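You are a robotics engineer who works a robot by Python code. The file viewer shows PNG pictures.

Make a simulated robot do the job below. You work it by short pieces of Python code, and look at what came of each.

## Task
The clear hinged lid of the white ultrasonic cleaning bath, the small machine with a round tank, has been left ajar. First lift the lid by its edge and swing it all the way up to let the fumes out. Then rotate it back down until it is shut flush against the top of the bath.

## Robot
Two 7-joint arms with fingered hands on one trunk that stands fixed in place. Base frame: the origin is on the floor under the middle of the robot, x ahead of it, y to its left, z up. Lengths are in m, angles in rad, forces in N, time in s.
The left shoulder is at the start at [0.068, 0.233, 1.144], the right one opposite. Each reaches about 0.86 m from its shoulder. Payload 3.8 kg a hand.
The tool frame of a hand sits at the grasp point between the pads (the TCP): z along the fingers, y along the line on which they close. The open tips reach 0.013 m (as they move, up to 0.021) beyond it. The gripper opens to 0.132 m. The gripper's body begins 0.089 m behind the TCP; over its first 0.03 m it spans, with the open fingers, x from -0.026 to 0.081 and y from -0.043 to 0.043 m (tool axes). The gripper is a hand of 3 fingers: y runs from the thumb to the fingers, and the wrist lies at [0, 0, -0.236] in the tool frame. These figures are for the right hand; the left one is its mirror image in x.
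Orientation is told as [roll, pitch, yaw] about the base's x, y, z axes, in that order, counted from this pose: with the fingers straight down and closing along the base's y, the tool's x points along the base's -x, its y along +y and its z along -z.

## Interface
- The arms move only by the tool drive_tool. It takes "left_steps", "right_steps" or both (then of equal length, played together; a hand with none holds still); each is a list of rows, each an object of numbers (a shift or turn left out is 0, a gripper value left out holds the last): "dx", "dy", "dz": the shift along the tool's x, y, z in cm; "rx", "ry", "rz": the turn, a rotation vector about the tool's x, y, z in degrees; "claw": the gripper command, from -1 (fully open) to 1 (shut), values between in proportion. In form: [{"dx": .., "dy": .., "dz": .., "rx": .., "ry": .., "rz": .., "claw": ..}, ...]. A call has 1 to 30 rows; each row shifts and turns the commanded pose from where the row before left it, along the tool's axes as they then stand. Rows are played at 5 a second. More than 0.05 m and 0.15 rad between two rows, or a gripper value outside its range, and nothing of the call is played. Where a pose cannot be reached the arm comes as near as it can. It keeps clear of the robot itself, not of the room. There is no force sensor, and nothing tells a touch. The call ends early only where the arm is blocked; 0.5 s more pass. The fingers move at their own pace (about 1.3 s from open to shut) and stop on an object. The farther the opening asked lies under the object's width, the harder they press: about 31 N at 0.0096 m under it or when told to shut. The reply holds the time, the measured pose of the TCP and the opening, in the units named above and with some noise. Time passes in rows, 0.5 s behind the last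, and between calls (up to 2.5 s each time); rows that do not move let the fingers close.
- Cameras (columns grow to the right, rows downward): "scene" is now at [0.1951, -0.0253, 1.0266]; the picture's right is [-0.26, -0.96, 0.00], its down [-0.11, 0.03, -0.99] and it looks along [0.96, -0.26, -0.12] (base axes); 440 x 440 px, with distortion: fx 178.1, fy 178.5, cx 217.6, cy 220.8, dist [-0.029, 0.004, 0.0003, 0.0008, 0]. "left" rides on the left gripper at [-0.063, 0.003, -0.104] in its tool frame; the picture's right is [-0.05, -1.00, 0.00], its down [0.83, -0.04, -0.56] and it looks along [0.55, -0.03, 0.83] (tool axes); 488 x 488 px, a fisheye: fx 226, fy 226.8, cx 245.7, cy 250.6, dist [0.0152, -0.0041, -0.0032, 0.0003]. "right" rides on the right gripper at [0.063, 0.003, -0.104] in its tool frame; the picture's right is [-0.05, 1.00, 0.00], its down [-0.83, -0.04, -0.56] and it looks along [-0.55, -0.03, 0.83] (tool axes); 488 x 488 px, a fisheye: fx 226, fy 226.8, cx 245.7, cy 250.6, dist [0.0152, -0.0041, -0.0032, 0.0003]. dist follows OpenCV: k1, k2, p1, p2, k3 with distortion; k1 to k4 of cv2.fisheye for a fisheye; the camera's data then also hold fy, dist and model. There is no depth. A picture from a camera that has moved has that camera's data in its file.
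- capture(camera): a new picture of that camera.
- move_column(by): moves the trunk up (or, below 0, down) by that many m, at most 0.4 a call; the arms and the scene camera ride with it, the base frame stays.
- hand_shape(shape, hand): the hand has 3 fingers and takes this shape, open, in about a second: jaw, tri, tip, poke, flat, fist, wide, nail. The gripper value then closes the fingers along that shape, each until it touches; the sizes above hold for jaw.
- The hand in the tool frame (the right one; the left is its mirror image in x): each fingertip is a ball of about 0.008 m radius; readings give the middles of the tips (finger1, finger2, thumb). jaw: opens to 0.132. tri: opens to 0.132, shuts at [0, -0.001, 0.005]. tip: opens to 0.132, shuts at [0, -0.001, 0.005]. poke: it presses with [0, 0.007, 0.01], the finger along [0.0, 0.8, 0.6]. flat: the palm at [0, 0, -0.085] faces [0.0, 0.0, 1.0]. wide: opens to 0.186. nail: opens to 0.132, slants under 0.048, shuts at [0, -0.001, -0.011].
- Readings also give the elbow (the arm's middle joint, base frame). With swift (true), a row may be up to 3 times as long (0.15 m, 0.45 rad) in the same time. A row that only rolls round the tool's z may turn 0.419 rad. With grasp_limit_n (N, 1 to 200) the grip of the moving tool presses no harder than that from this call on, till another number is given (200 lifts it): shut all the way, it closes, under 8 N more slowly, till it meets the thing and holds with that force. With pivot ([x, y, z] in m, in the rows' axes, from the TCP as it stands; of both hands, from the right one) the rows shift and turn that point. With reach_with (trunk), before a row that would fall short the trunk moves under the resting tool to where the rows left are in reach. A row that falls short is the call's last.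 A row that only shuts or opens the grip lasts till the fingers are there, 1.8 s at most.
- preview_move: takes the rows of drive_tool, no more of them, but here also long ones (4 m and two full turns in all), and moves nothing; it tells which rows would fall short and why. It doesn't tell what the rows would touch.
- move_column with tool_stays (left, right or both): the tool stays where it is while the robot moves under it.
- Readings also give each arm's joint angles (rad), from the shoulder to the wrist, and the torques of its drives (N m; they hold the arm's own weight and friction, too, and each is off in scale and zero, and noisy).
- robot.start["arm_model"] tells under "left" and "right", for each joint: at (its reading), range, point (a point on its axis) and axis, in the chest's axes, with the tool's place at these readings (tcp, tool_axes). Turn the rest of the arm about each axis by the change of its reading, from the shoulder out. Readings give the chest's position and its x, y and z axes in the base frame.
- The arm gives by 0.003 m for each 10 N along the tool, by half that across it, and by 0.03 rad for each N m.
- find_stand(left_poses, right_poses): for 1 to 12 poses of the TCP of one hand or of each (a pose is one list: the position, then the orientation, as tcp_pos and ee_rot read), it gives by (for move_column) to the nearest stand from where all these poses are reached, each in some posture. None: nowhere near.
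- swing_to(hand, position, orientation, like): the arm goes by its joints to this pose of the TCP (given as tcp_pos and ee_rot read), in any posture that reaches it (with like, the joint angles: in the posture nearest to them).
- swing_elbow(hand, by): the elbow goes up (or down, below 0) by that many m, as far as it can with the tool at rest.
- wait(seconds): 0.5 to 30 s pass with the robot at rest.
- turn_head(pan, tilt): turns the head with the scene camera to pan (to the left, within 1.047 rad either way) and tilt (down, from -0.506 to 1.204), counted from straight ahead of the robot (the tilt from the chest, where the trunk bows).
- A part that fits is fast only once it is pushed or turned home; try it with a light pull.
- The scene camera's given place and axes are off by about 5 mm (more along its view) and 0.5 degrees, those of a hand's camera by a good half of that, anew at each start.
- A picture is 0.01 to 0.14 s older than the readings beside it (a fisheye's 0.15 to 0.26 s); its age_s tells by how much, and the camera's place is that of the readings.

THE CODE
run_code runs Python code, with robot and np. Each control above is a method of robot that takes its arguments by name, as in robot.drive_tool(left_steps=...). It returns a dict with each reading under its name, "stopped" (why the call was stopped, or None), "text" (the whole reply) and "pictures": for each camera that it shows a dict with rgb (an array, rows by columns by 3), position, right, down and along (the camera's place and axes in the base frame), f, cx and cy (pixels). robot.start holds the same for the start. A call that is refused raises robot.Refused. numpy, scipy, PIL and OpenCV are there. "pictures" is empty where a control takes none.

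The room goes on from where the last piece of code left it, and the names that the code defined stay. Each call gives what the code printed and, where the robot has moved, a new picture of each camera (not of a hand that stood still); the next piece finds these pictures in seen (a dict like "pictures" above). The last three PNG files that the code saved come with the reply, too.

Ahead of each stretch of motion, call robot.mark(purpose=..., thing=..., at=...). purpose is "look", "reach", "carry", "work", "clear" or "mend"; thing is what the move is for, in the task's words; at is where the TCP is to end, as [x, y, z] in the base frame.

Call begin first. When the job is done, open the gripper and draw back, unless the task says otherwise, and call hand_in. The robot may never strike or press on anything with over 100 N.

Request:
begin()

```text
The code runs in /workdir/runs/start0.
time: 0.0
left_tcp_pos: [0.4699, 0.1076, 1.1437]
left_ee_rot: [-0.002, 0.001, 0.0]
left_finger_gap: 0.132
left_shape: jaw
left_fingertips: [[-0.0107, 0.074, 0.0038], [0.012, 0.0742, 0.0049], [0.0001, -0.0749, 0.0042]]
left_joint angles: [2.18, 0.96, -1.122, 1.559, -1.189, 1.916, -0.379]
left_joint torques: [13.8, 3.27, 6.42, -2.64, -0.21, 0.01, 0.17]
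left_elbow: [0.3404, 0.3541, 1.2653]
right_tcp_pos: [0.3768, -0.2272, 1.2299]
right_ee_rot: [-0.001, 0.001, 0.0]
right_finger_gap: 0.1319
right_shape: jaw
right_fingertips: [[0.0119, 0.0741, 0.0053], [-0.0115, 0.0742, 0.0044], [-0.0005, -0.0747, 0.0039]]
right_joint angles: [0.042, 2.56, 0.862, 1.569, -0.627, 1.777, 2.285]
right_joint torques: [8.6, 3.19, 3.34, -4.04, 0.07, 0.04, -0.05]
right_elbow: [0.1501, -0.4002, 1.3809]
trunk travel left (down, up): [-0.425, 0.057]
chest position: [0.0226, -0.0001, 1.128]
chest axes: [[0.9395, 0.0002, -0.3425], [-0.0002, 1.0, 0.0], [0.3425, 0.0001, 0.9395]]
head pan, tilt: [-0.267, 0.119]
at 0 s; pictures: scene, right, left
```

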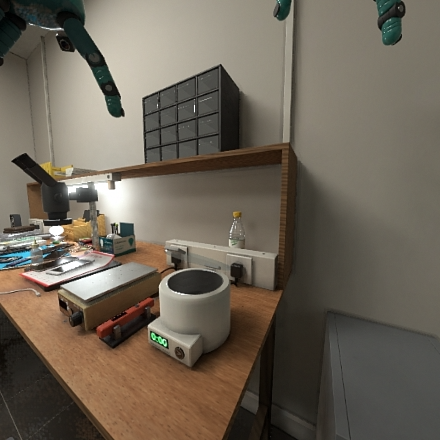

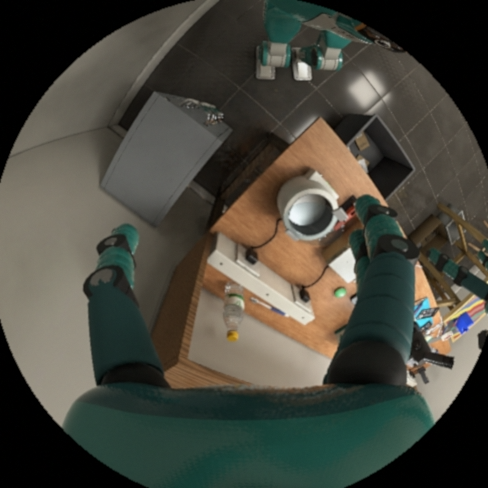

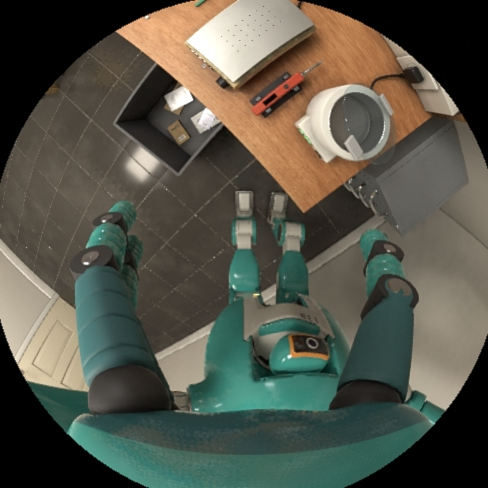

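```python
import cv2, numpy as np
from PIL import Image
print(robot.start.keys())
P=robot.start['pictures']
for k,v in P.items():
    print(k,{a:b for a,b in v.items() if a!='rgb'})
def crop(p,box,s,name):
    im=Image.fromarray(p['rgb']).crop(box); im=im.resize((im.width*s,im.height*s),Image.BICUBIC); im.save(name)
S={k:robot.capture(camera=k)['pictures'][k] for k in ['scene','left','right']}
crop(S['scene'],(130,235,260,375),7,'a.png')
crop(S['left'],(285,65,415,185),8,'b.png')
crop(S['right'],(260,155,370,260),8,'c.png')
print(robot.start['arm_model'])
```

```text
dict_keys(['stopped', 'text', 'time', 'left_tcp_pos', 'left_ee_rot', 'left_finger_gap', 'left_shape', 'left_fingertips', 'left_joint angles', 'left_joint torques', 'left_elbow', 'right_tcp_pos', 'right_ee_rot', 'right_finger_gap', 'right_shape', 'right_fingertips', 'right_joint angles', 'right_joint torques', 'right_elbow', 'trunk travel left (down, up)', 'chest position', 'chest axes', 'head pan, tilt', 'pictures', 'arm_model'])
scene {'position': array([ 0.1951, -0.0253,  1.0266]), 'right': array([-0.2638, -0.9646,  0.    ]), 'down': array([-0.1149,  0.0314, -0.9929]), 'along': array([ 0.9577, -0.2619, -0.1192]), 'f': 178.1, 'cx': 217.6, 'cy': 220.8, 'fy': 178.5, 'dist': array([-0.029 ,  0.004 ,  0.0003,  0.0008,  0.    ]), 'model': 'radial', 'age_s': 0.031}
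right {'position': array([ 0.3144, -0.2223,  1.3351]), 'right': array([ 0.0507,  0.9987, -0.0015]), 'down': array([ 0.8299, -0.0413,  0.5564]), 'along': array([ 0.5556, -0.0294, -0.8309]), 'f': 226.0, 'cx': 245.7, 'cy': 250.6, 'fy': 226.8, 'dist': array([ 0.0152, -0.0041, -0.0032,  0.0003]), 'model': 'fisheye', 'age_s': 0.176}
left {'position': array([0.5329, 0.1108, 1.2481]), 'right': array([ 5.410e-02, -9.986e-01,  4.000e-04]), 'down': array([-0.8302, -0.0448,  0.5556]), 'along': array([-0.5548, -0.0304, -0.8314]), 'f': 226.0, 'cx': 245.7, 'cy': 250.6, 'fy': 226.8, 'dist': array([ 0.0152, -0.0041, -0.0032,  0.0003]), 'model': 'fisheye', 'age_s': 0.241}
{'left': {'at': [2.18079, 0.95941, -1.12277, 1.55893, -1.18857, 1.91585, -0.37909], 'range': [[-1.15192, 2.96706], [-0.40143, 2.56563], [-2.56563, 2.56563], [0.03491, 2.51327], [-2.86234, 2.86234], [-2.00713, 2.00713], [-3.00197, 3.00197]], 'point': [[0.02, 0.1739, 0.0], [0.0367, 0.2334, 0.0307], [0.0994, 0.2771, 0.09], [0.2516, 0.353, 0.2412], [0.2909, 0.2835, 0.3009], [0.3339, 0.1067, 0.3896], [0.3527, 0.1066, 0.3379]], 'axis': [[0.0, -0.9553, -0.2955], [-0.5728, -0.2422, 0.7831], [-0.6478, -0.4515, -0.6136], [0.7338, -0.1536, -0.6618], [-0.2122, 0.8735, -0.4381], [0.8725, 0.3713, 0.3176], [-0.3424, 0.0009, 0.9396]], 'slides': [False, False, False, False, False, False, False], 'tcp': [0.4148, 0.1065, 0.1675], 'tool_axes': [[-0.9396, -0.0013, -0.3424], [-0.0009, 1.0, -0.0013], [0.3424, -0.0009, -0.9396]]}, 'right': {'at': [0.04224, 2.55987, 0.86272, 1.56835, -0.62622, 1.77605, 2.28499], 'range': [[-1.15192, 2.96706], [-0.40143, 2.56563], [-2.56563, 2.56563], [0.03491, 2.51327], [-2.86234, 2.86234], [-2.00713, 2.00713], [-3.00197, 3.00197]], 'point': [[0.02, -0.1739, 0.0], [0.0209, -0.2429, 0.0], [0.0183, -0.2961, 0.0808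], [0.0307, -0.4011, 0.2823], [0.0894, -0.3563, 0.3494], [0.2158, -0.2265, 0.4395], [0.2347, -0.2265, 0.3878]], 'axis': [[0.0, -0.9553, 0.2955], [-0.9991, -0.0125, -0.0404], [-0.0269, -0.5496, 0.835], [-0.7802, 0.5338, 0.3262], [0.6249, 0.6414, 0.4451], [-0.6155, 0.7555, -0.2244], [0.3427, 0.0002, -0.9394]], 'slides': [False, False, False, False, False, False, False], 'tcp': [0.2968, -0.2265, 0.2174], 'tool_axes': [[-0.9394, -0.0003, -0.3427], [-0.0003, 1.0, 0.0001], [0.3427, 0.0002, -0.9394]]}}
at 0 s; pictures: a.png, b.png, c.png
```

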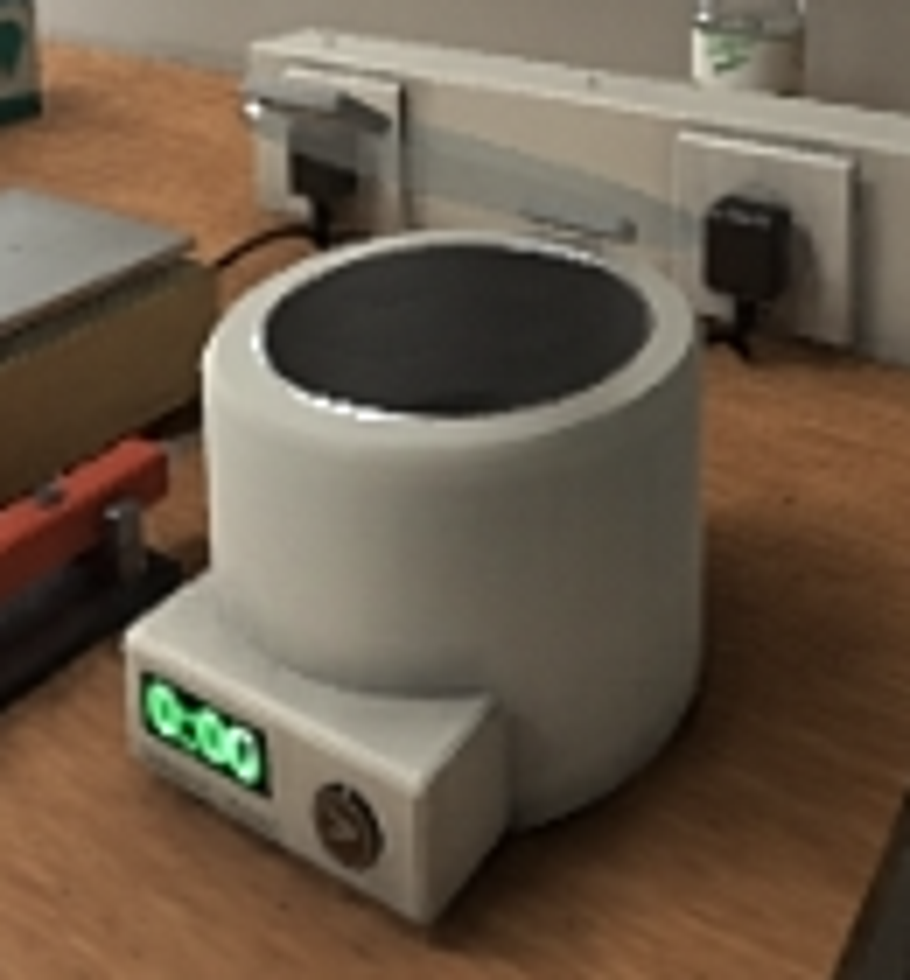

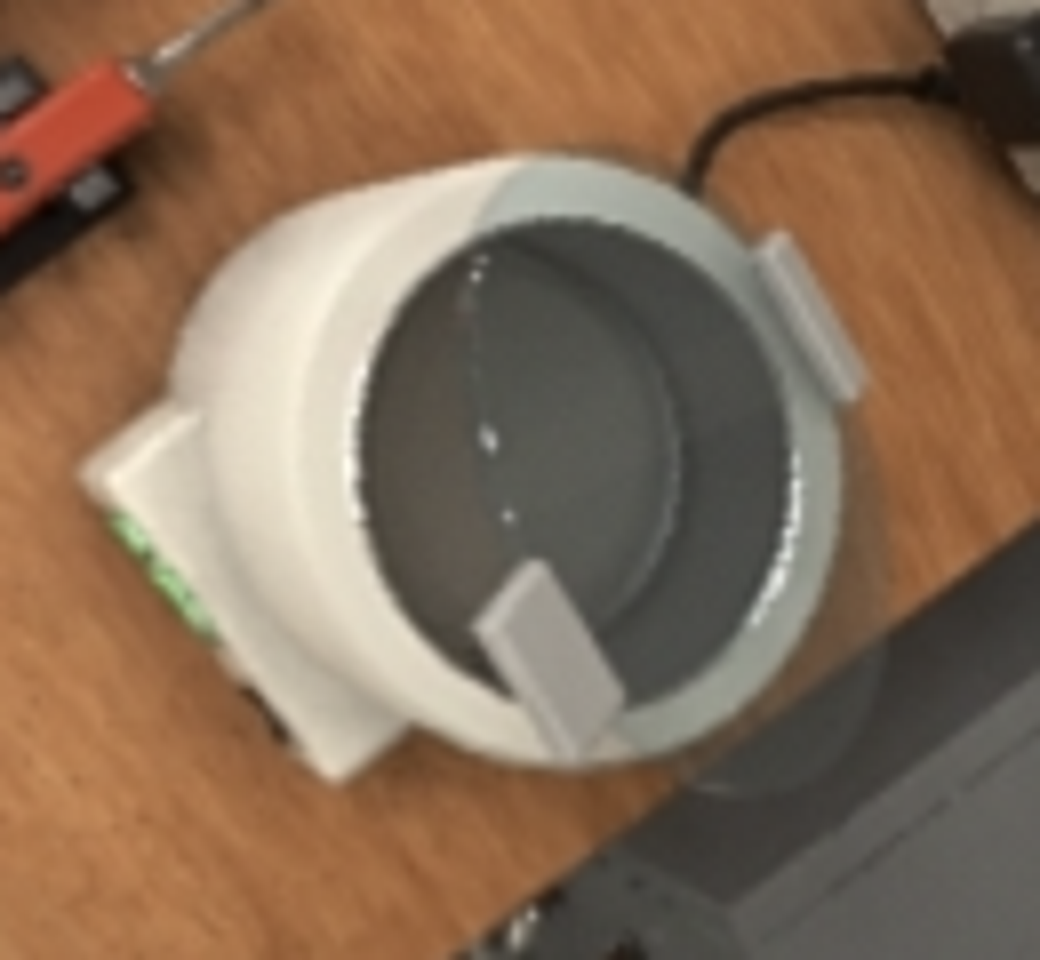

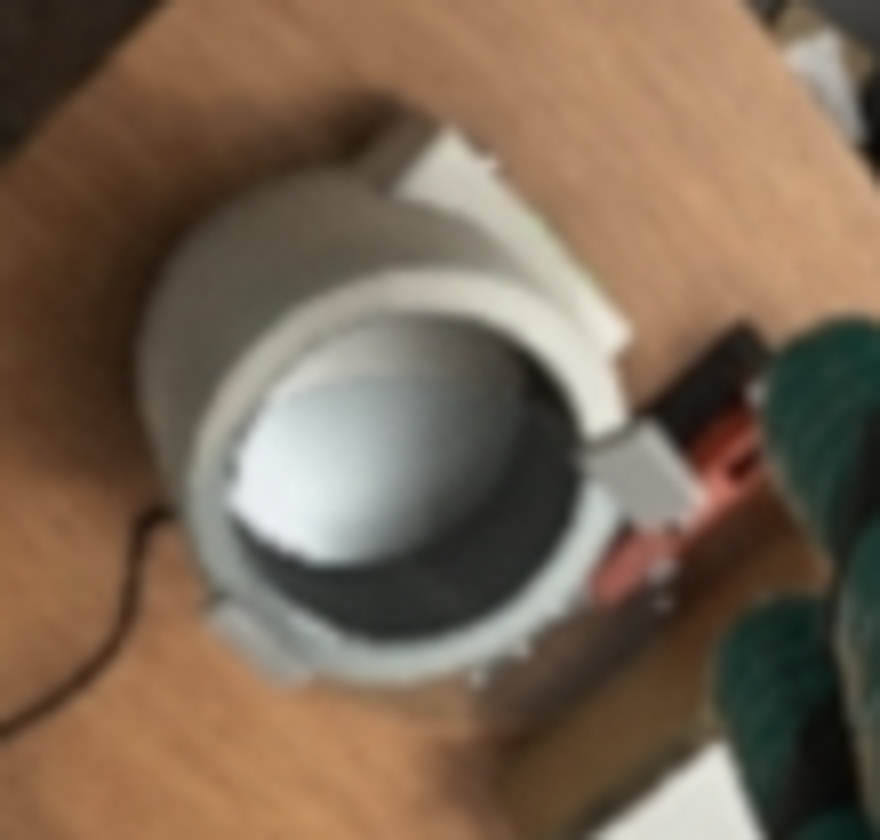

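```python
from scipy.optimize import least_squares
from scipy.spatial.transform import Rotation as Rot
def avg(cam,n=8):
    ps=[robot.capture(camera=cam)['pictures'][cam] for _ in range(n)]
    p=dict(ps[-1]); p['rgb']=np.clip(np.mean([q['rgb'].astype(float) for q in ps],0),0,255).astype(np.uint8)
    for k in ['position','right','down','along']:
        p[k]=np.mean([q[k] for q in ps],0)
    return p
def Rm(p): return np.array([p['right'],p['down'],p['along']])
def K(p): return np.array([[p['f'],0,p['cx']],[0,p['fy'],p['cy']],[0,0,1.]])
def proj(p,X):
    X=np.atleast_2d(np.array(X,float)); c=(X-p['position'])@Rm(p).T
    if p['model']=='fisheye':
        r=np.hypot(c[:,0],c[:,1]); th=np.arctan2(r,c[:,2]); d=p['dist']
        td=th*(1+d[0]*th**2+d[1]*th**4+d[2]*th**6+d[3]*th**8)
        return np.c_[p['f']*td*c[:,0]/r+p['cx'],p['fy']*td*c[:,1]/r+p['cy']]
    return cv2.projectPoints(c,np.zeros(3),np.zeros(3),K(p),p['dist'])[0][:,0]
def ray(p,uv):
    uv=np.array(uv,float).reshape(1,1,2)
    if p['model']=='fisheye':
        x=(uv[0,0,0]-p['cx'])/p['f'];y=(uv[0,0,1]-p['cy'])/p['fy'];td=np.hypot(x,y);d=p['dist'];th=td
        for _ in range(20): th=td/(1+d[0]*th**2+d[1]*th**4+d[2]*th**6+d[3]*th**8)
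        c=np.array([np.sin(th)*x/td,np.sin(th)*y/td,np.cos(th)])
    else:
        n=cv2.undistortPoints(uv,K(p),p['dist'])[0,0]; c=np.r_[n,1]
    v=c@Rm(p); return v/np.linalg.norm(v)
def tri(obs):
    A=np.zeros((3,3));b=np.zeros(3)
    for p,uv in obs:
        v=ray(p,uv);M=np.eye(3)-np.outer(v,v);A+=M;b+=M@p['position']
    X=np.linalg.solve(A,b)
    return X,[np.round(proj(p,X)[0]-uv,1) for p,uv in obs]
def onz(p,uv,z):
    v=ray(p,uv);return p['position']+v*(z-p['position'][2])/v[2]
A={k:avg(k) for k in ['scene','left','right']}
def zoom(p,box,s,name,pts=None,gam=1.0,lines=None):
    im=np.array(Image.fromarray(p['rgb']).crop(box).resize(((box[2]-box[0])*s,(box[3]-box[1])*s),Image.LANCZOS))
    if gam!=1: im=(255*(im/255.)**gam).astype(np.uint8)
    im=np.ascontiguousarray(im)
    if pts is not None:
        for u in proj(p,pts):
            q=(u-np.array(box[:2])+.5)*s-.5
            if np.all(np.abs(q)<1e4): cv2.circle(im,(int(round(q[0])),int(round(q[1]))),2,(255,0,255),-1)
    Image.fromarray(im).save(name)
def uz(box,s,q): return (np.array(q,float)+.5)/s-.5+np.array(box[:2])
zoom(A['scene'],(155,238,245,300),12,'a.png')
zoom(A['left'],(285,65,415,185),8,'b.png')
zoom(A['right'],(260,155,370,260),8,'c.png')
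```

```text
at 0 s; pictures: a.png, b.png, c.png
```

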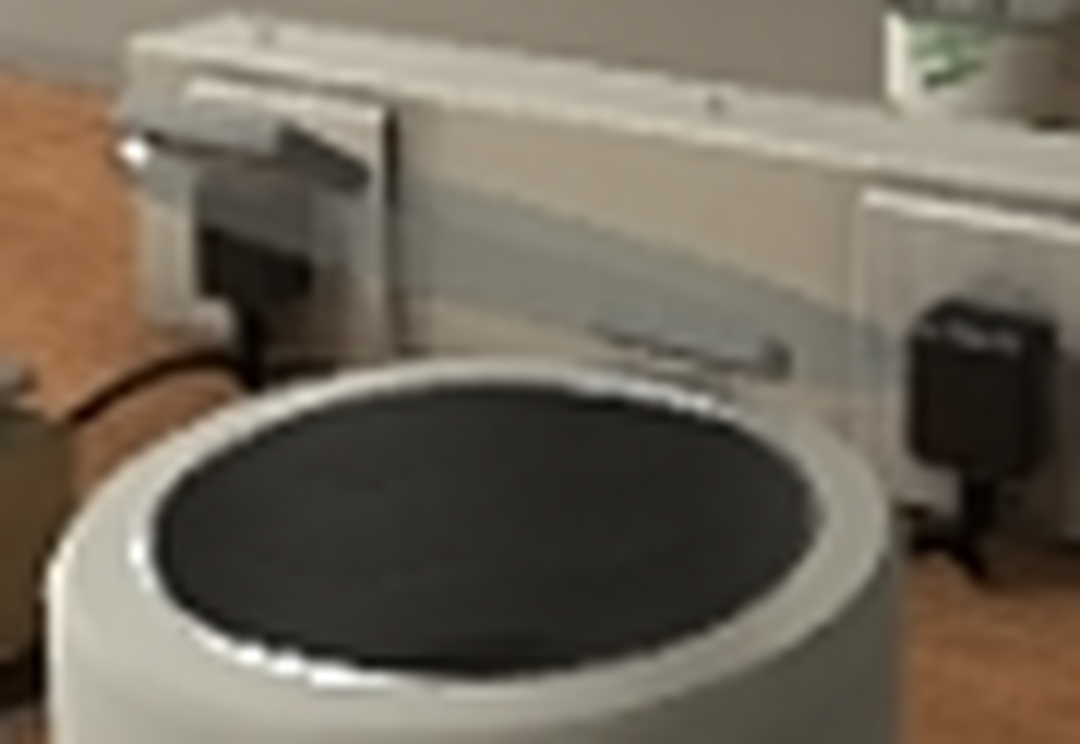

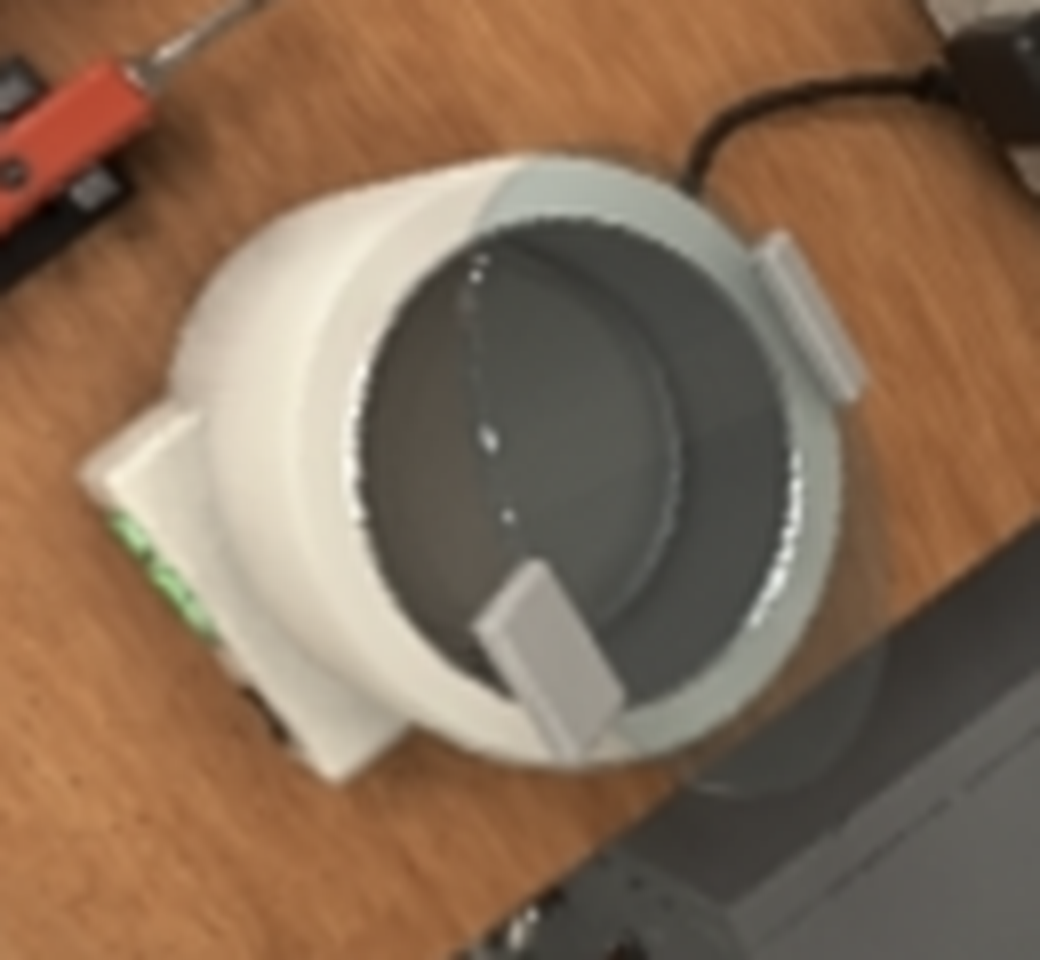

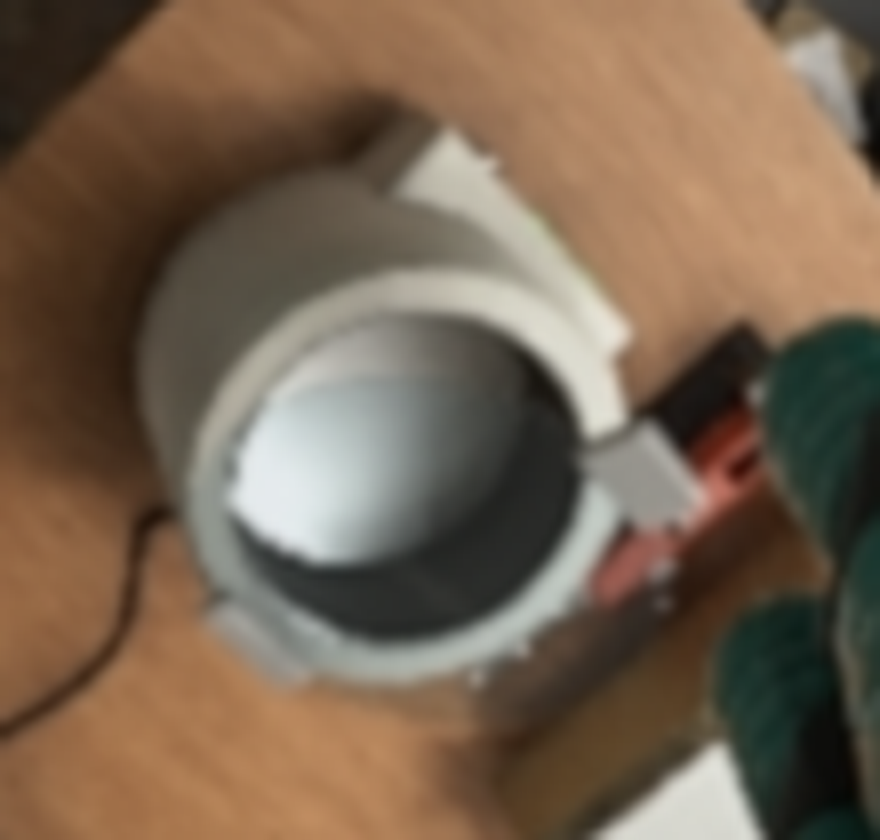

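```python
bs,bl,br=(155,238,245,300),(285,65,415,185),(260,155,370,260)
s=lambda *q:(A['scene'],uz(bs,12,q)); l=lambda *q:(A['left'],uz(bl,8,q)); r=lambda *q:(A['right'],uz(br,8,q))
s7=lambda *q:(A['scene'],uz((130,235),7,q))
pts={
'tabFL':[s(130,100),l(478,626),r(706,497)],
'tabFR':[s(285,122),l(572,760),r(645,420)],
'tabBR':[s(372,165),l(628,697),r(585,460)],
'tabBL':[l(540,560),r(650,540)],
'hingeR':[s(775,355),l(855,392),r(222,612)],
'hingeL':[s(600,322),l(772,240),r(298,677)],
'boxTR':[s7(418,778),l(338,782),r(448,128)],
'boxTL':[s7(127,640),l(100,480),r(632,332)],
}
X={}
for k,o in pts.items():
    X[k],e=tri(o);print(k,X[k].round(4),e)
rim=[s(152,545),s(200,462),s(330,405),s(480,383),s(650,402),s(780,455),s(822,520),s(760,595),s(620,655),s(460,680),s(300,660),s(190,605),
l(362,450),l(385,340),l(470,243),l(570,218),l(680,250),l(765,350),l(792,460),l(755,610),l(680,685),l(450,660),l(385,570),
r(420,312),r(330,335),r(250,420),r(228,495),r(280,595),r(390,640),r(500,595),r(570,510),r(565,400),r(510,335)]
def res(x):
    return [np.linalg.norm(onz(p,uv,x[2])[:2]-x[:2])-x[3] for p,uv in rim]
f=least_squares(res,[.52,-.07,.88,.06]);print(f.x,np.round(f.fun*1000,1))
print('table corner',tri([(A['left'],(304,211)),(A['right'],(320,117))]))
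print('box bottom',onz(*s7(424,925),.76))
```

```text
tabFL [ 0.5099 -0.022   0.9444] [array([2.9, 1.1]), array([-2.7,  2.5]), array([1. , 2.7])]
tabFR [ 0.489  -0.0435  0.9455] [array([3.3, 0.9]), array([-3.3,  2.6]), array([0.9, 3.2])]
tabBR [ 0.5025 -0.056   0.9363] [array([ 2.9, -0.1]), array([-3.8,  1.8]), array([0.2, 2.5])]
tabBL [ 0.5242 -0.0369  0.9358] [array([-1.9,  2.1]), array([-1. ,  1.7])]
hingeR [ 0.58   -0.1378  0.8705] [array([ 1.5, -0.5]), array([-3. ,  1.2]), array([-0.2,  2. ])]
hingeL [ 0.6071 -0.1107  0.869 ] [array([ 2.3, -0. ]), array([-3.6,  1.8]), array([0.5, 2.8])]
boxTR [ 0.4533 -0.0554  0.7941] [array([ 4.1, -0.3]), array([-2.9,  1.5]), array([0.5, 2.1])]
boxTL [0.5215 0.0155 0.7917] [array([ 3.2, -0. ]), array([-2.7,  1.9]), array([0.3, 1.8])]
[ 0.54501374 -0.07918927  0.86116561  0.05542221] [  6.9   8.    5.6   1.5  -5.7  -6.   -3.7  -4.1  -1.9   1.7   3.2   4.7
  -6.2  -3.2   1.7   4.9   7.7   6.9   4.5   1.2  -1.   -5.6  -6.7   4.7
   5.2   2.5   1.1  -6.5  -8.8 -10.9  -4.9  -0.3   3.3]
table corner (array([ 0.31905914, -0.04046617,  0.7502905 ]), [array([-1.4,  1.8]), array([-1.3,  1.6])])
box bottom [ 0.44977329 -0.04888275  0.76      ]
at 0 s; pictures: none, as the robot has not moved
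```

```python
zoom(A['scene'],(40,130,340,430),4,'a.png',gam=.8)
zoom(A['left'],(170,0,470,260),4,'b.png',gam=.8)
zoom(A['right'],(140,100,420,400),4,'c.png',gam=.8)
```

```text
at 0 s; pictures: a.png, b.png, c.png
```

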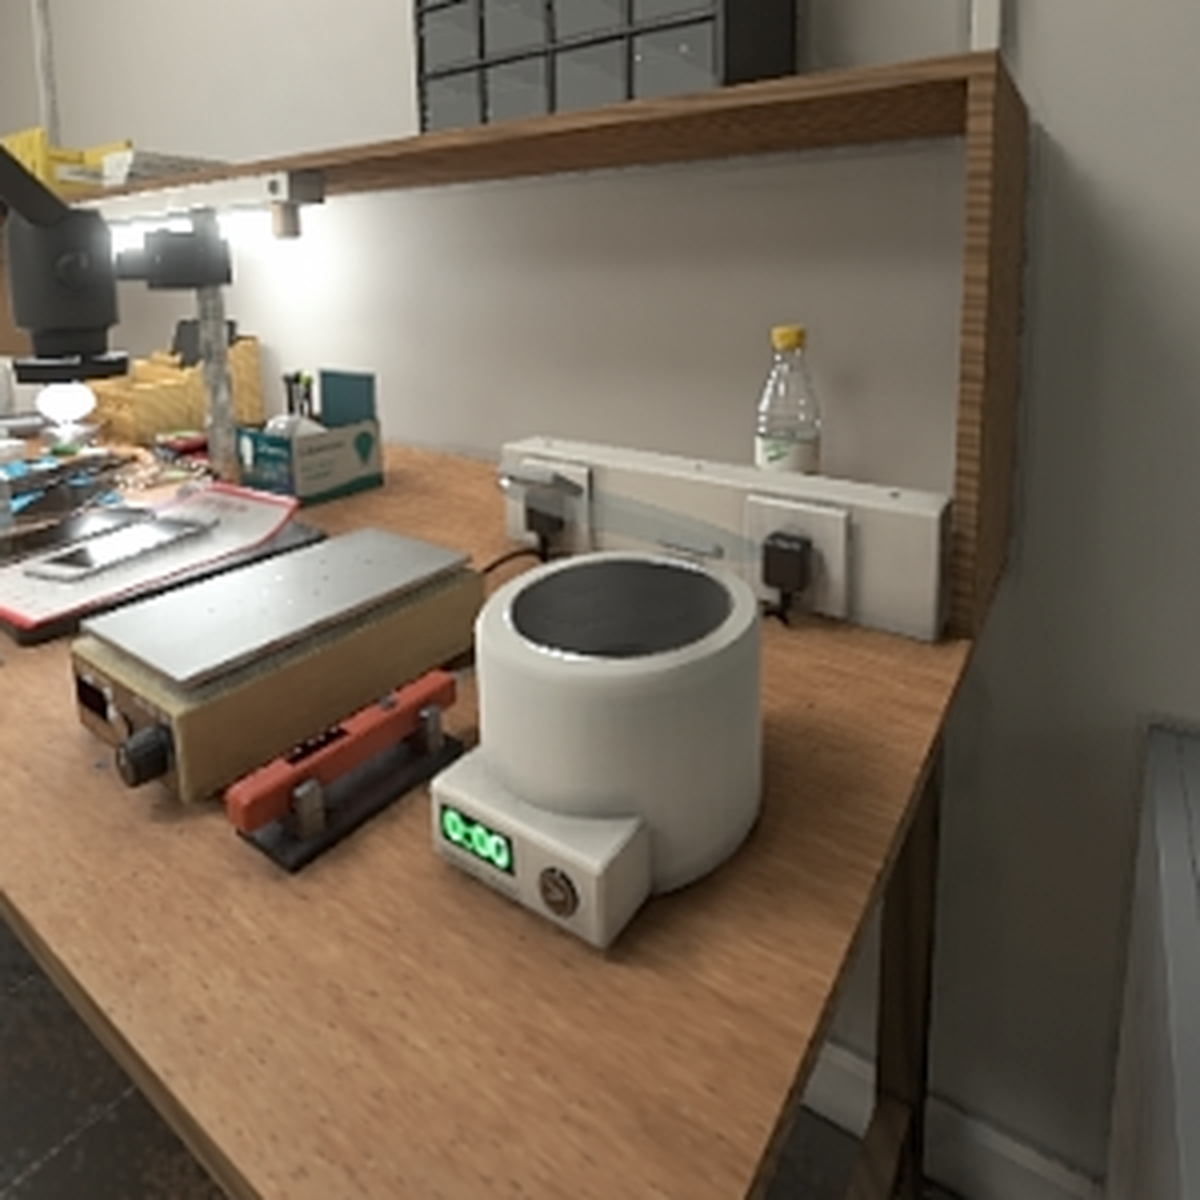

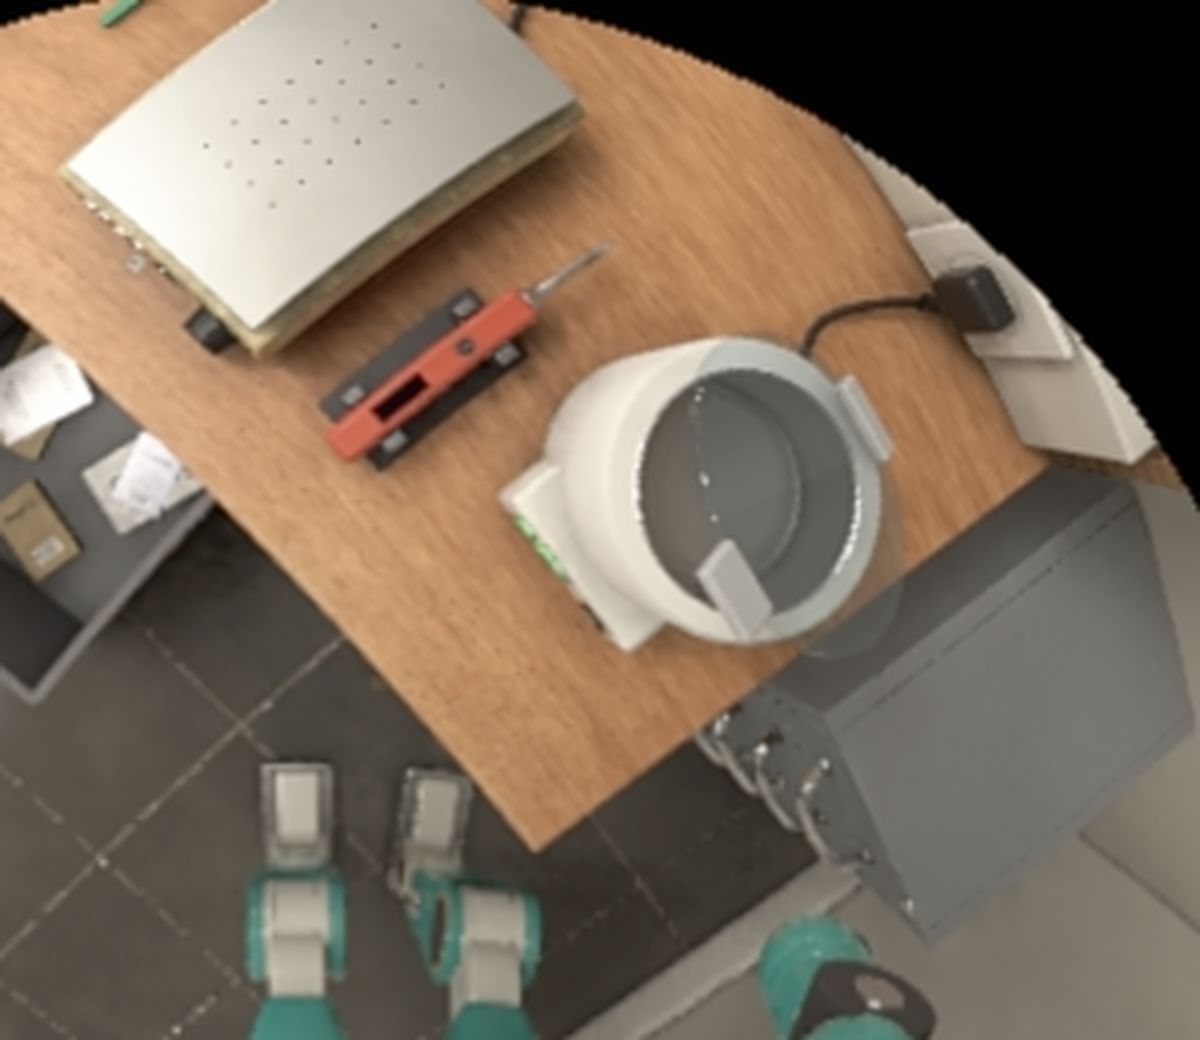

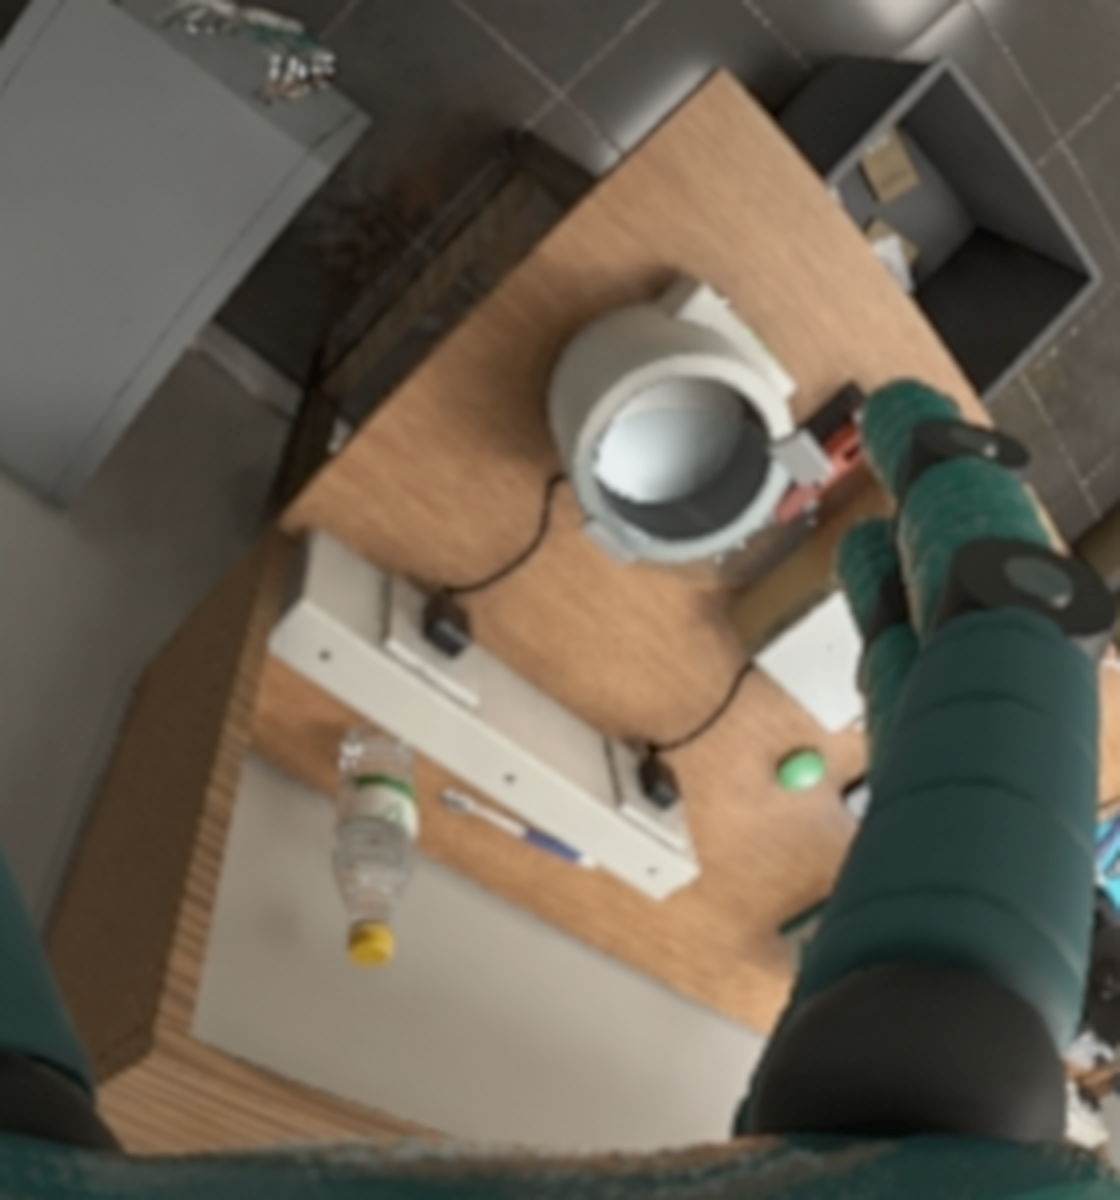

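```python
s4=lambda *q:('scene',uz((40,130),4,q)); l4=lambda *q:('left',uz((170,0),4,q)); r4=lambda *q:('right',uz((140,100),4,q))
name={id(v):k for k,v in A.items()}
OB={k:[(name[id(p)],uv) for p,uv in o] for k,o in pts.items()}
OB.update({
'corner':[l4(536,852),r4(722,68)],
'postfoot':[s4(973,640),l4(1048,463),r4(279,524)],
'stripfoot':[s4(932,642),l4(1025,445),r4(312,531)],
'striptop':[s4(938,512),l4(1130,462),r4(302,598)],
'screwR':[s4(894,495),r4(324,655)],
'screwM':[s4(699,467),r4(510,778)],
'screwL':[s4(527,445),r4(653,871)],
'cap':[s4(788,333),r4(371,944)],
'plateBR':[s4(472,557),l4(578,98),r4(755,657)],
'plateFR':[s4(181,683),l4(254,329)],
'plateFL':[s4(79,623),l4(64,166)],
'sockTR':[s4(846,512),l4(1066,359),r4(387,645)],
'ironbase':[s4(293,870),l4(380,471),r4(851,381)],
'bin':[l4(32,699),r4(946,62)],
'tile':[l4(241,726),r4(968,-2)][:1]+[],
'shelf':[s4(999,50),r4(152,1052)][:2],
})
OB.pop('tile');OB.pop('shelf')
cams=['scene','left','right'];keys=list(OB)
def adj(p,d):
    q=dict(p);R=Rm(p); q['position']=p['position']+d[:3]@R
    R2=Rot.from_rotvec(d[3:]).as_matrix()@R; q['right'],q['down'],q['along']=R2; return q
X0=np.array([tri([(A[c],uv) for c,uv in OB[k]])[0] for k in keys])
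sig={'scene':np.r_[.004,.004,.008,[.007]*3],'left':np.r_[.0025,.0025,.004,[.005]*3],'right':np.r_[.0025,.0025,.004,[.005]*3]}
def resb(x):
    C={c:adj(A[c],x[6*i:6*i+6]) for i,c in enumerate(cams)};Xs=x[18:].reshape(-1,3);r=[]
    for k,Xk in zip(keys,Xs):
        for c,uv in OB[k]: r+=list((proj(C[c],Xk)[0]-uv)/0.5)
    for i,c in enumerate(cams): r+=list(x[6*i:6*i+6]/sig[c])
    return np.array(r)
f=least_squares(resb,np.r_[np.zeros(18),X0.ravel()],loss='soft_l1')
D={c:f.x[6*i:6*i+6] for i,c in enumerate(cams)}
for c in cams: print(c,(D[c][:3]*1000).round(1),np.degrees(D[c][3:]).round(2))
C={c:adj(A[c],D[c]) for c in cams}
X={}
for k in keys:
    X[k],e=tri([(C[c],uv) for c,uv in OB[k]]);print(k,X[k].round(4),[list(a) for a in np.array(e).tolist()])
rim2=[(C[name[id(p)]],uv) for p,uv in rim]
f=least_squares(lambda x:[np.linalg.norm(onz(p,uv,x[2])[:2]-x[:2])-x[3] for p,uv in rim2],[.52,-.07,.88,.06]);print(f.x,np.round(f.fun*1000,1))
```

```text
scene [ 2.8  1.6 10.8] [ 0.06 -0.23  0.15]
left [-1.5  1.6  5.3] [ 0.14  0.09 -0.07]
right [-0.1  2.7  0.2] [ 0.24 -0.13 -0.11]
tabFL [ 0.509  -0.0234  0.9451] [[-0.5, 0.4], [0.8, 0.2], [0.1, 0.1]]
tabFR [ 0.4881 -0.0445  0.9462] [[0.0, 0.4], [-0.0, 0.6], [0.1, 0.5]]
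tabBR [ 0.5014 -0.0569  0.9372] [[-0.1, -0.6], [-0.6, -0.1], [-0.5, -0.2]]
tabBL [ 0.5231 -0.0348  0.9396] [[0.3, -0.3], [0.2, -0.3]]
hingeR [ 0.5779 -0.1378  0.8724] [[-0.2, -0.6], [-0.5, -0.3], [-0.5, -0.5]]
hingeL [ 0.6051 -0.1112  0.8707] [[0.5, -0.2], [-0.9, 0.2], [-0.0, 0.4]]
boxTR [ 0.4527 -0.056   0.7997] [[0.7, 0.3], [-0.2, 0.2], [0.3, 0.4]]
boxTL [0.5204 0.0134 0.7965] [[-0.6, 0.1], [0.2, 0.1], [-0.2, 0.0]]
corner [ 0.3185 -0.0376  0.7585] [[-0.0, 0.1], [-0.0, 0.1]]
postfoot [ 0.6289 -0.3457  0.7604] [[-1.0, 0.2], [0.5, 0.4], [-0.5, -0.2]]
stripfoot [ 0.635  -0.3198  0.7609] [[0.4, -0.3], [-0.1, -0.5], [0.2, -0.5]]
striptop [ 0.632  -0.3161  0.8591] [[-0.1, 0.3], [0.1, 0.5], [0.0, 0.5]]
screwR [ 0.6757 -0.3067  0.86  ] [[0.1, 0.0], [0.1, 0.0]]
screwM [ 0.797  -0.1831  0.8594] [[-0.2, -0.1], [-0.2, -0.1]]
screwL [ 0.9364 -0.0469  0.8513] [[2.0, 0.9], [2.3, 0.9]]
cap [ 0.8458 -0.2856  0.9714] [[0.1, 0.1], [0.2, 0.1]]
plateBR [0.7232 0.0042 0.8248] [[0.0, -0.1], [-0.4, 0.3], [-0.1, 0.2]]
plateFR [0.5902 0.137  0.8237] [[0.1, -0.0], [-0.1, 0.0]]
plateFL [0.673  0.2226 0.8248] [[-0.3, 0.1], [0.2, -0.1]]
sockTR [ 0.6737 -0.2647  0.851 ] [[-0.2, 0.1], [0.8, -0.4], [0.1, -0.7]]
ironbase [0.5285 0.074  0.7604] [[0.4, -0.2], [-0.0, -0.3], [0.2, -0.3]]
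bin [0.2793 0.3914 0.3116] [[0.0, -0.0], [0.0, -0.0]]
[ 0.54385421 -0.07932389  0.86293607  0.05405169] [ 1.   2.4  1.8  0.6 -2.8 -0.9  1.2 -0.6 -0.9  0.4 -0.2 -0.4 -0.9 -0.4
  0.9  1.6  2.5  1.1 -0.3 -0.5  0.4  1.1  0.1  0.3  0.9  0.2  1.1 -2.2
 -1.3 -3.9 -1.3 -1.   0. ]
at 0 s; pictures: none, as the robot has not moved
```

```python
al=np.radians(45.5)
h=np.array([np.cos(al),np.sin(al),0]); b=np.array([np.sin(al),-np.cos(al),0]); u=np.array([0,0,1.])
H=np.array([0.5915,-0.1245,0.871])
def rad(t): t=np.radians(t); return -b*np.cos(t)+u*np.sin(t)
def nor(t): t=np.radians(t); return b*np.sin(t)+u*np.cos(t)
def L(t,r_,n_=0,s_=0): return H+rad(t)*r_+nor(t)*n_+h*s_
ol=[('left',uz(bl,8,q)) for q in [(490,210),(468,290),(475,370),(488,438),(508,517),(700,790),(750,798),(820,775),(868,710),(886,630),(880,540)]]
ol+=[('scene',uz(bs,12,q)) for q in [(420,290),(550,320),(880,335),(750,270),(600,220),(420,180)]]
ol+=[('right',uz(br,8,q)) for q in [(400,372),(330,377),(480,378),(430,718),(540,725),(625,670)]]
ph=np.linspace(0,2*np.pi,360)
def disc(t,rc,R,n0,s0): return np.array([L(t,rc+R*np.cos(a),n0,s0+R*np.sin(a)) for a in ph])
def rs(x):
    d=disc(*x);pr={c:proj(C[c],d) for c in cams}
    return [np.min(np.linalg.norm(pr[c]-uv,axis=1)) for c,uv in ol]
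f=least_squares(rs,[27,.067,.066,-.003,0],x_scale=[1,.001,.001,.001,.001]);print(f.x.round(4),f.fun.round(1))
t0=f.x[0]
for k in ['tabFL','tabFR','tabBR','tabBL']:
    d=X[k]-H;print(k,np.round([d@rad(t0),d@nor(t0),d@h],4))
dd=disc(*f.x)[::6]
zoom(C['scene'],bs,12,'a.png',pts=dd);zoom(C['left'],bl,8,'b.png',pts=dd);zoom(C['right'],br,8,'c.png',pts=dd)
R0=np.diag([-1.,1,-1])
def toR(e): return Rot.from_euler('xyz',e).as_matrix()@R0
def toE(R): return Rot.from_matrix(R@R0.T).as_euler('xyz')
def gripR(t,psi=0,sg=1):
    p=np.radians(psi); z=h*np.cos(p)-rad(t)*np.sin(p); y=sg*nor(t); return np.c_[np.cross(y,z),y,z]
for sg in (1,-1):
  for psi in (0,25,45):
    ps=[list(L(t,.137))+list(toE(gripR(t,psi,sg))) for t in (10,28,60,90,115)]
    try: print(sg,psi,robot.find_stand(right_poses=ps)['text'])
    except Exception as e: print(e)
```

```text
[ 3.14027e+01  6.48000e-02  6.96000e-02 -3.10000e-03 -2.00000e-03] [0.4 0.3 0.4 0.5 0.2 0.3 0.8 1.  0.3 0.2 0.4 0.6 0.2 0.1 0.6 0.5 0.3 0.8
 0.5 1.7 0.2 1.5 0.2]
tabFL [ 0.1493 -0.0044  0.0143]
tabFR [ 0.15   -0.0035 -0.0154]
tabBR [ 0.1298 -0.0017 -0.0149]
tabBL [0.131  0.0004 0.016 ]
solution.py:74: UserWarning: Gimbal lock detected. Setting third angle to zero since it is not possible to uniquely determine all angles.
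1 0 by: 0.0
1 25 by: 0.0
1 45 by: 0.0
-1 0 by: 0.0
-1 25 by: 0.0
-1 45 by: 0.0
at 0 s; pictures: scene, a.png, b.png, c.png
```

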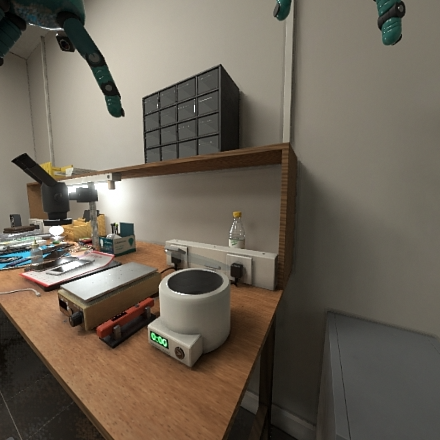

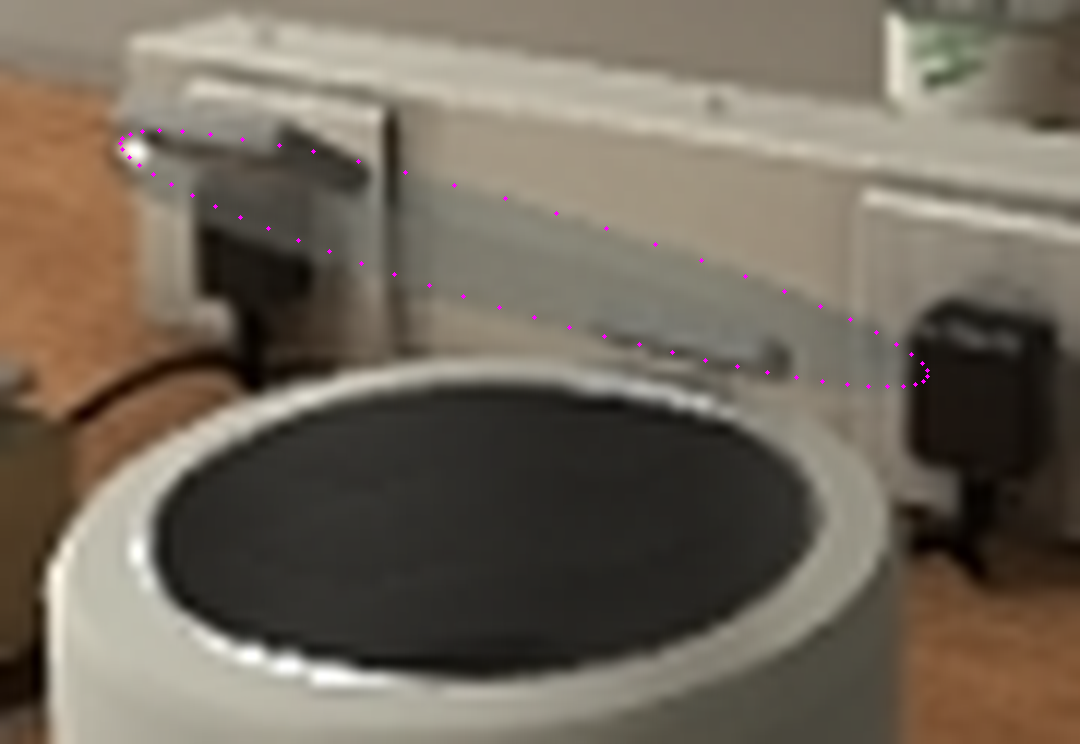

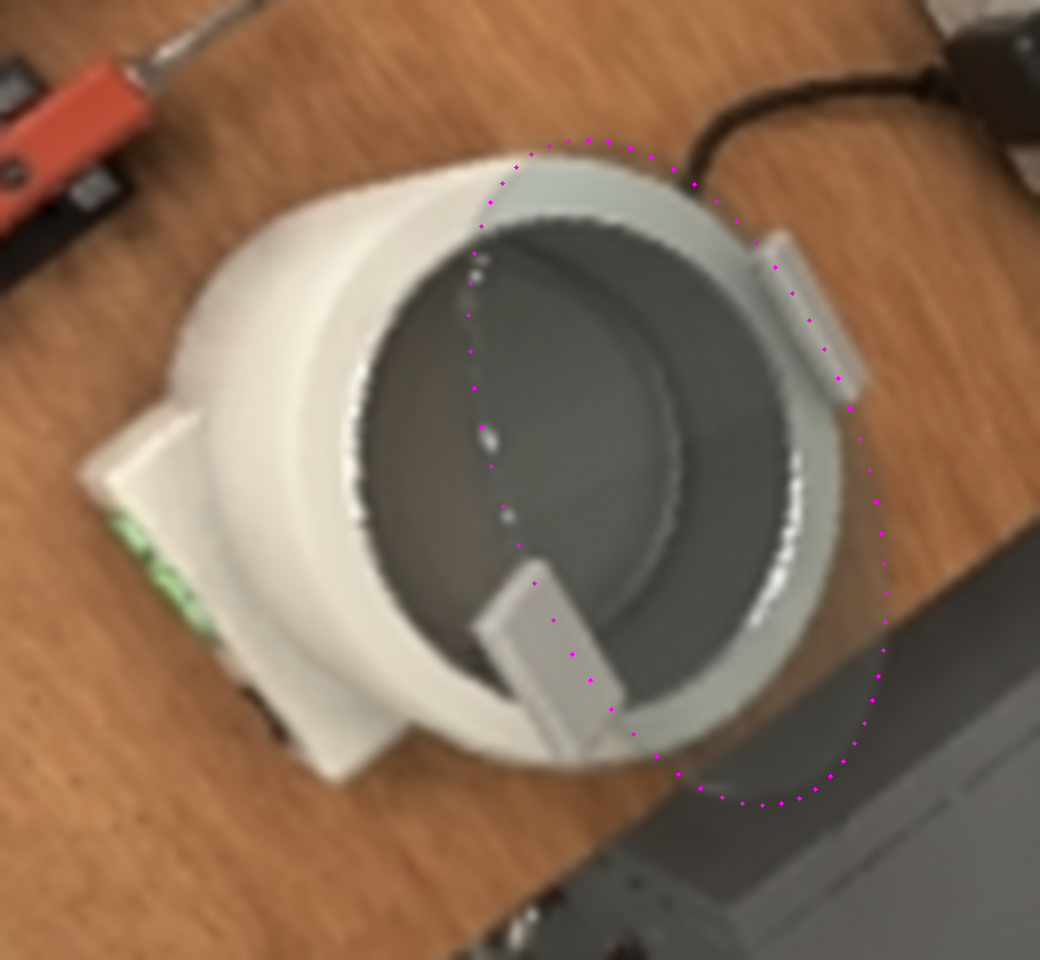

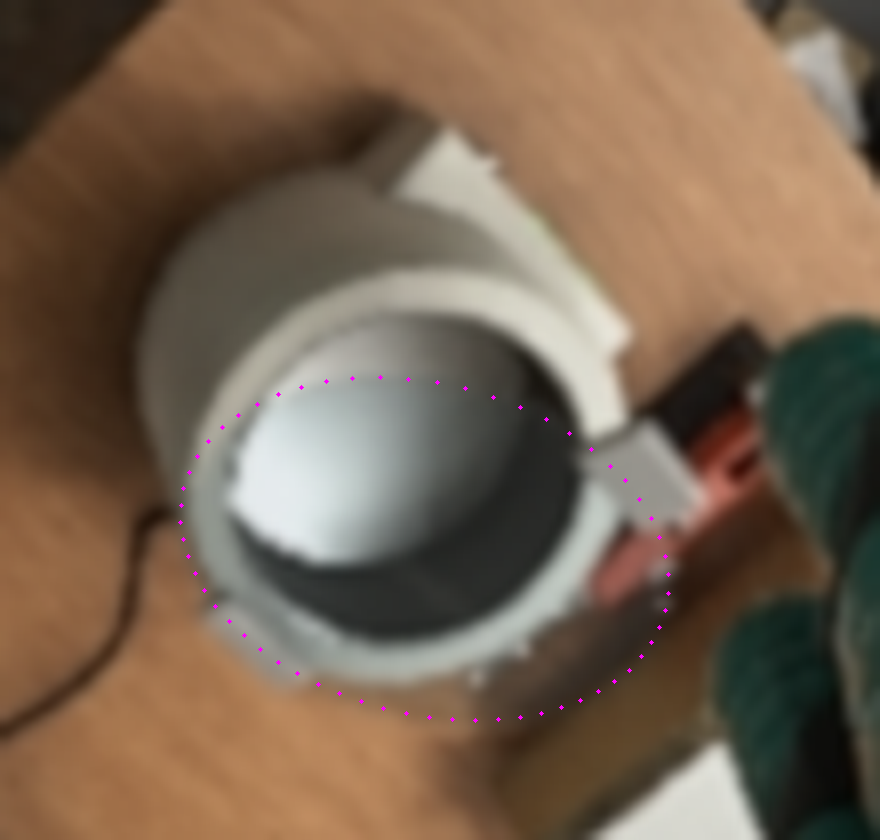

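```python
from scipy.spatial.transform import Slerp
st=robot.start
cur={'p':np.array(st['right_tcp_pos']),'R':toR(st['right_ee_rot'])}
def rows_from(p,R,poses,claws=None):
    out=[]
    for i,(q,Q) in enumerate(poses):
        d=R.T@(q-p)*100; rv=np.degrees(Rot.from_matrix(R.T@Q).as_rotvec())
        row=dict(dx=d[0],dy=d[1],dz=d[2],rx=rv[0],ry=rv[1],rz=rv[2]); row={k:float(v) for k,v in row.items()}
        if claws is not None and claws[i] is not None: row['claw']=float(claws[i])
        out.append(row);p,R=q,Q
    return out
def seg(p,R,q,Q,n):
    sl=Slerp([0,1],Rot.from_matrix([R,Q]));return [(p+(q-p)*k/n,sl(k/n).as_matrix()) for k in range(1,n+1)]
for sg in (1,-1):
  for psi in (30,45):
    G=gripR(29,psi,sg);pg=L(29,.137,-.002);pre=pg-G[:,2]*.06
    print('---',sg,psi,'turn',np.degrees(Rot.from_matrix(cur['R'].T@G).magnitude()))
    ps=seg(cur['p'],cur['R'],pre,G,14)+[(pg,G)]+[(L(t,.137),gripR(t,psi,sg)) for t in (45,60,75,90,105,115,90,60,30,12)]
    try: print(robot.preview_move(right_steps=rows_from(cur['p'],cur['R'],ps))['text'])
    except Exception as e: print(e)
```

```text
--- 1 30 turn 117.04229683012272
right hand would fall short: row 8, 9, 10, 11, 12, 13, 14, 15, 16, 17, 20, 21, 22, 24, 25 (row 8: joint 2, 7 at its end (1 is at the shoulder); short by 0.01 m and 0.052 rad; another posture of the arm reaches the last pose; with reach_with the robot looks for a place from which the rows are in reach)
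right fingertips at the last pose, as now bent (base frame): [[0.509, -0.028, 0.975], [0.515, -0.05, 0.971], [0.489, -0.017, 0.827]]
--- 1 45 turn 121.77074560987727
right hand would fall short: row 6, 7, 8, 9, 10, 11, 12, 13, 14, 15, 16, 17, 18, 19, 20, 21, 22, 23, 24, 25 (row 6: joint 2, 7 at its end (1 is at the shoulder); short by 0.007 m and 0.035 rad; another posture of the arm reaches the last pose; with reach_with the robot looks for a place from which the rows are in reach)
right fingertips at the last pose, as now bent (base frame): [[0.512, -0.028, 0.974], [0.512, -0.052, 0.971], [0.489, -0.018, 0.827]]
--- -1 30 turn 107.70868074671091
right hand would fall short: row 9, 10, 11, 12, 13, 14, 15, 16, 17, 20, 21, 22, 24, 25 (row 9: joint 2, 4 at its end (1 is at the shoulder); short by 0.009 m and 0.052 rad; another posture of the arm reaches the last pose; with reach_with the robot looks for a place from which the rows are in reach)
right fingertips at the last pose, as now bent (base frame): [[0.493, -0.028, 0.826], [0.487, -0.006, 0.83], [0.511, -0.039, 0.974]]
--- -1 45 turn 97.56633607650694
right hand would fall short: row 6, 7, 8, 9, 10, 11, 12, 13, 14, 15, 16, 17, 21, 23, 24, 25 (row 6: joint 2 at its end (1 is at the shoulder); short by 0.005 m and 0.017 rad; another posture of the arm reaches the last pose; with reach_with the robot looks for a place from which the rows are in reach)
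right fingertips at the last pose, as now bent (base frame): [[0.49, -0.03, 0.826], [0.49, -0.006, 0.829], [0.511, -0.04, 0.974]]
at 0 s; pictures: scene
```

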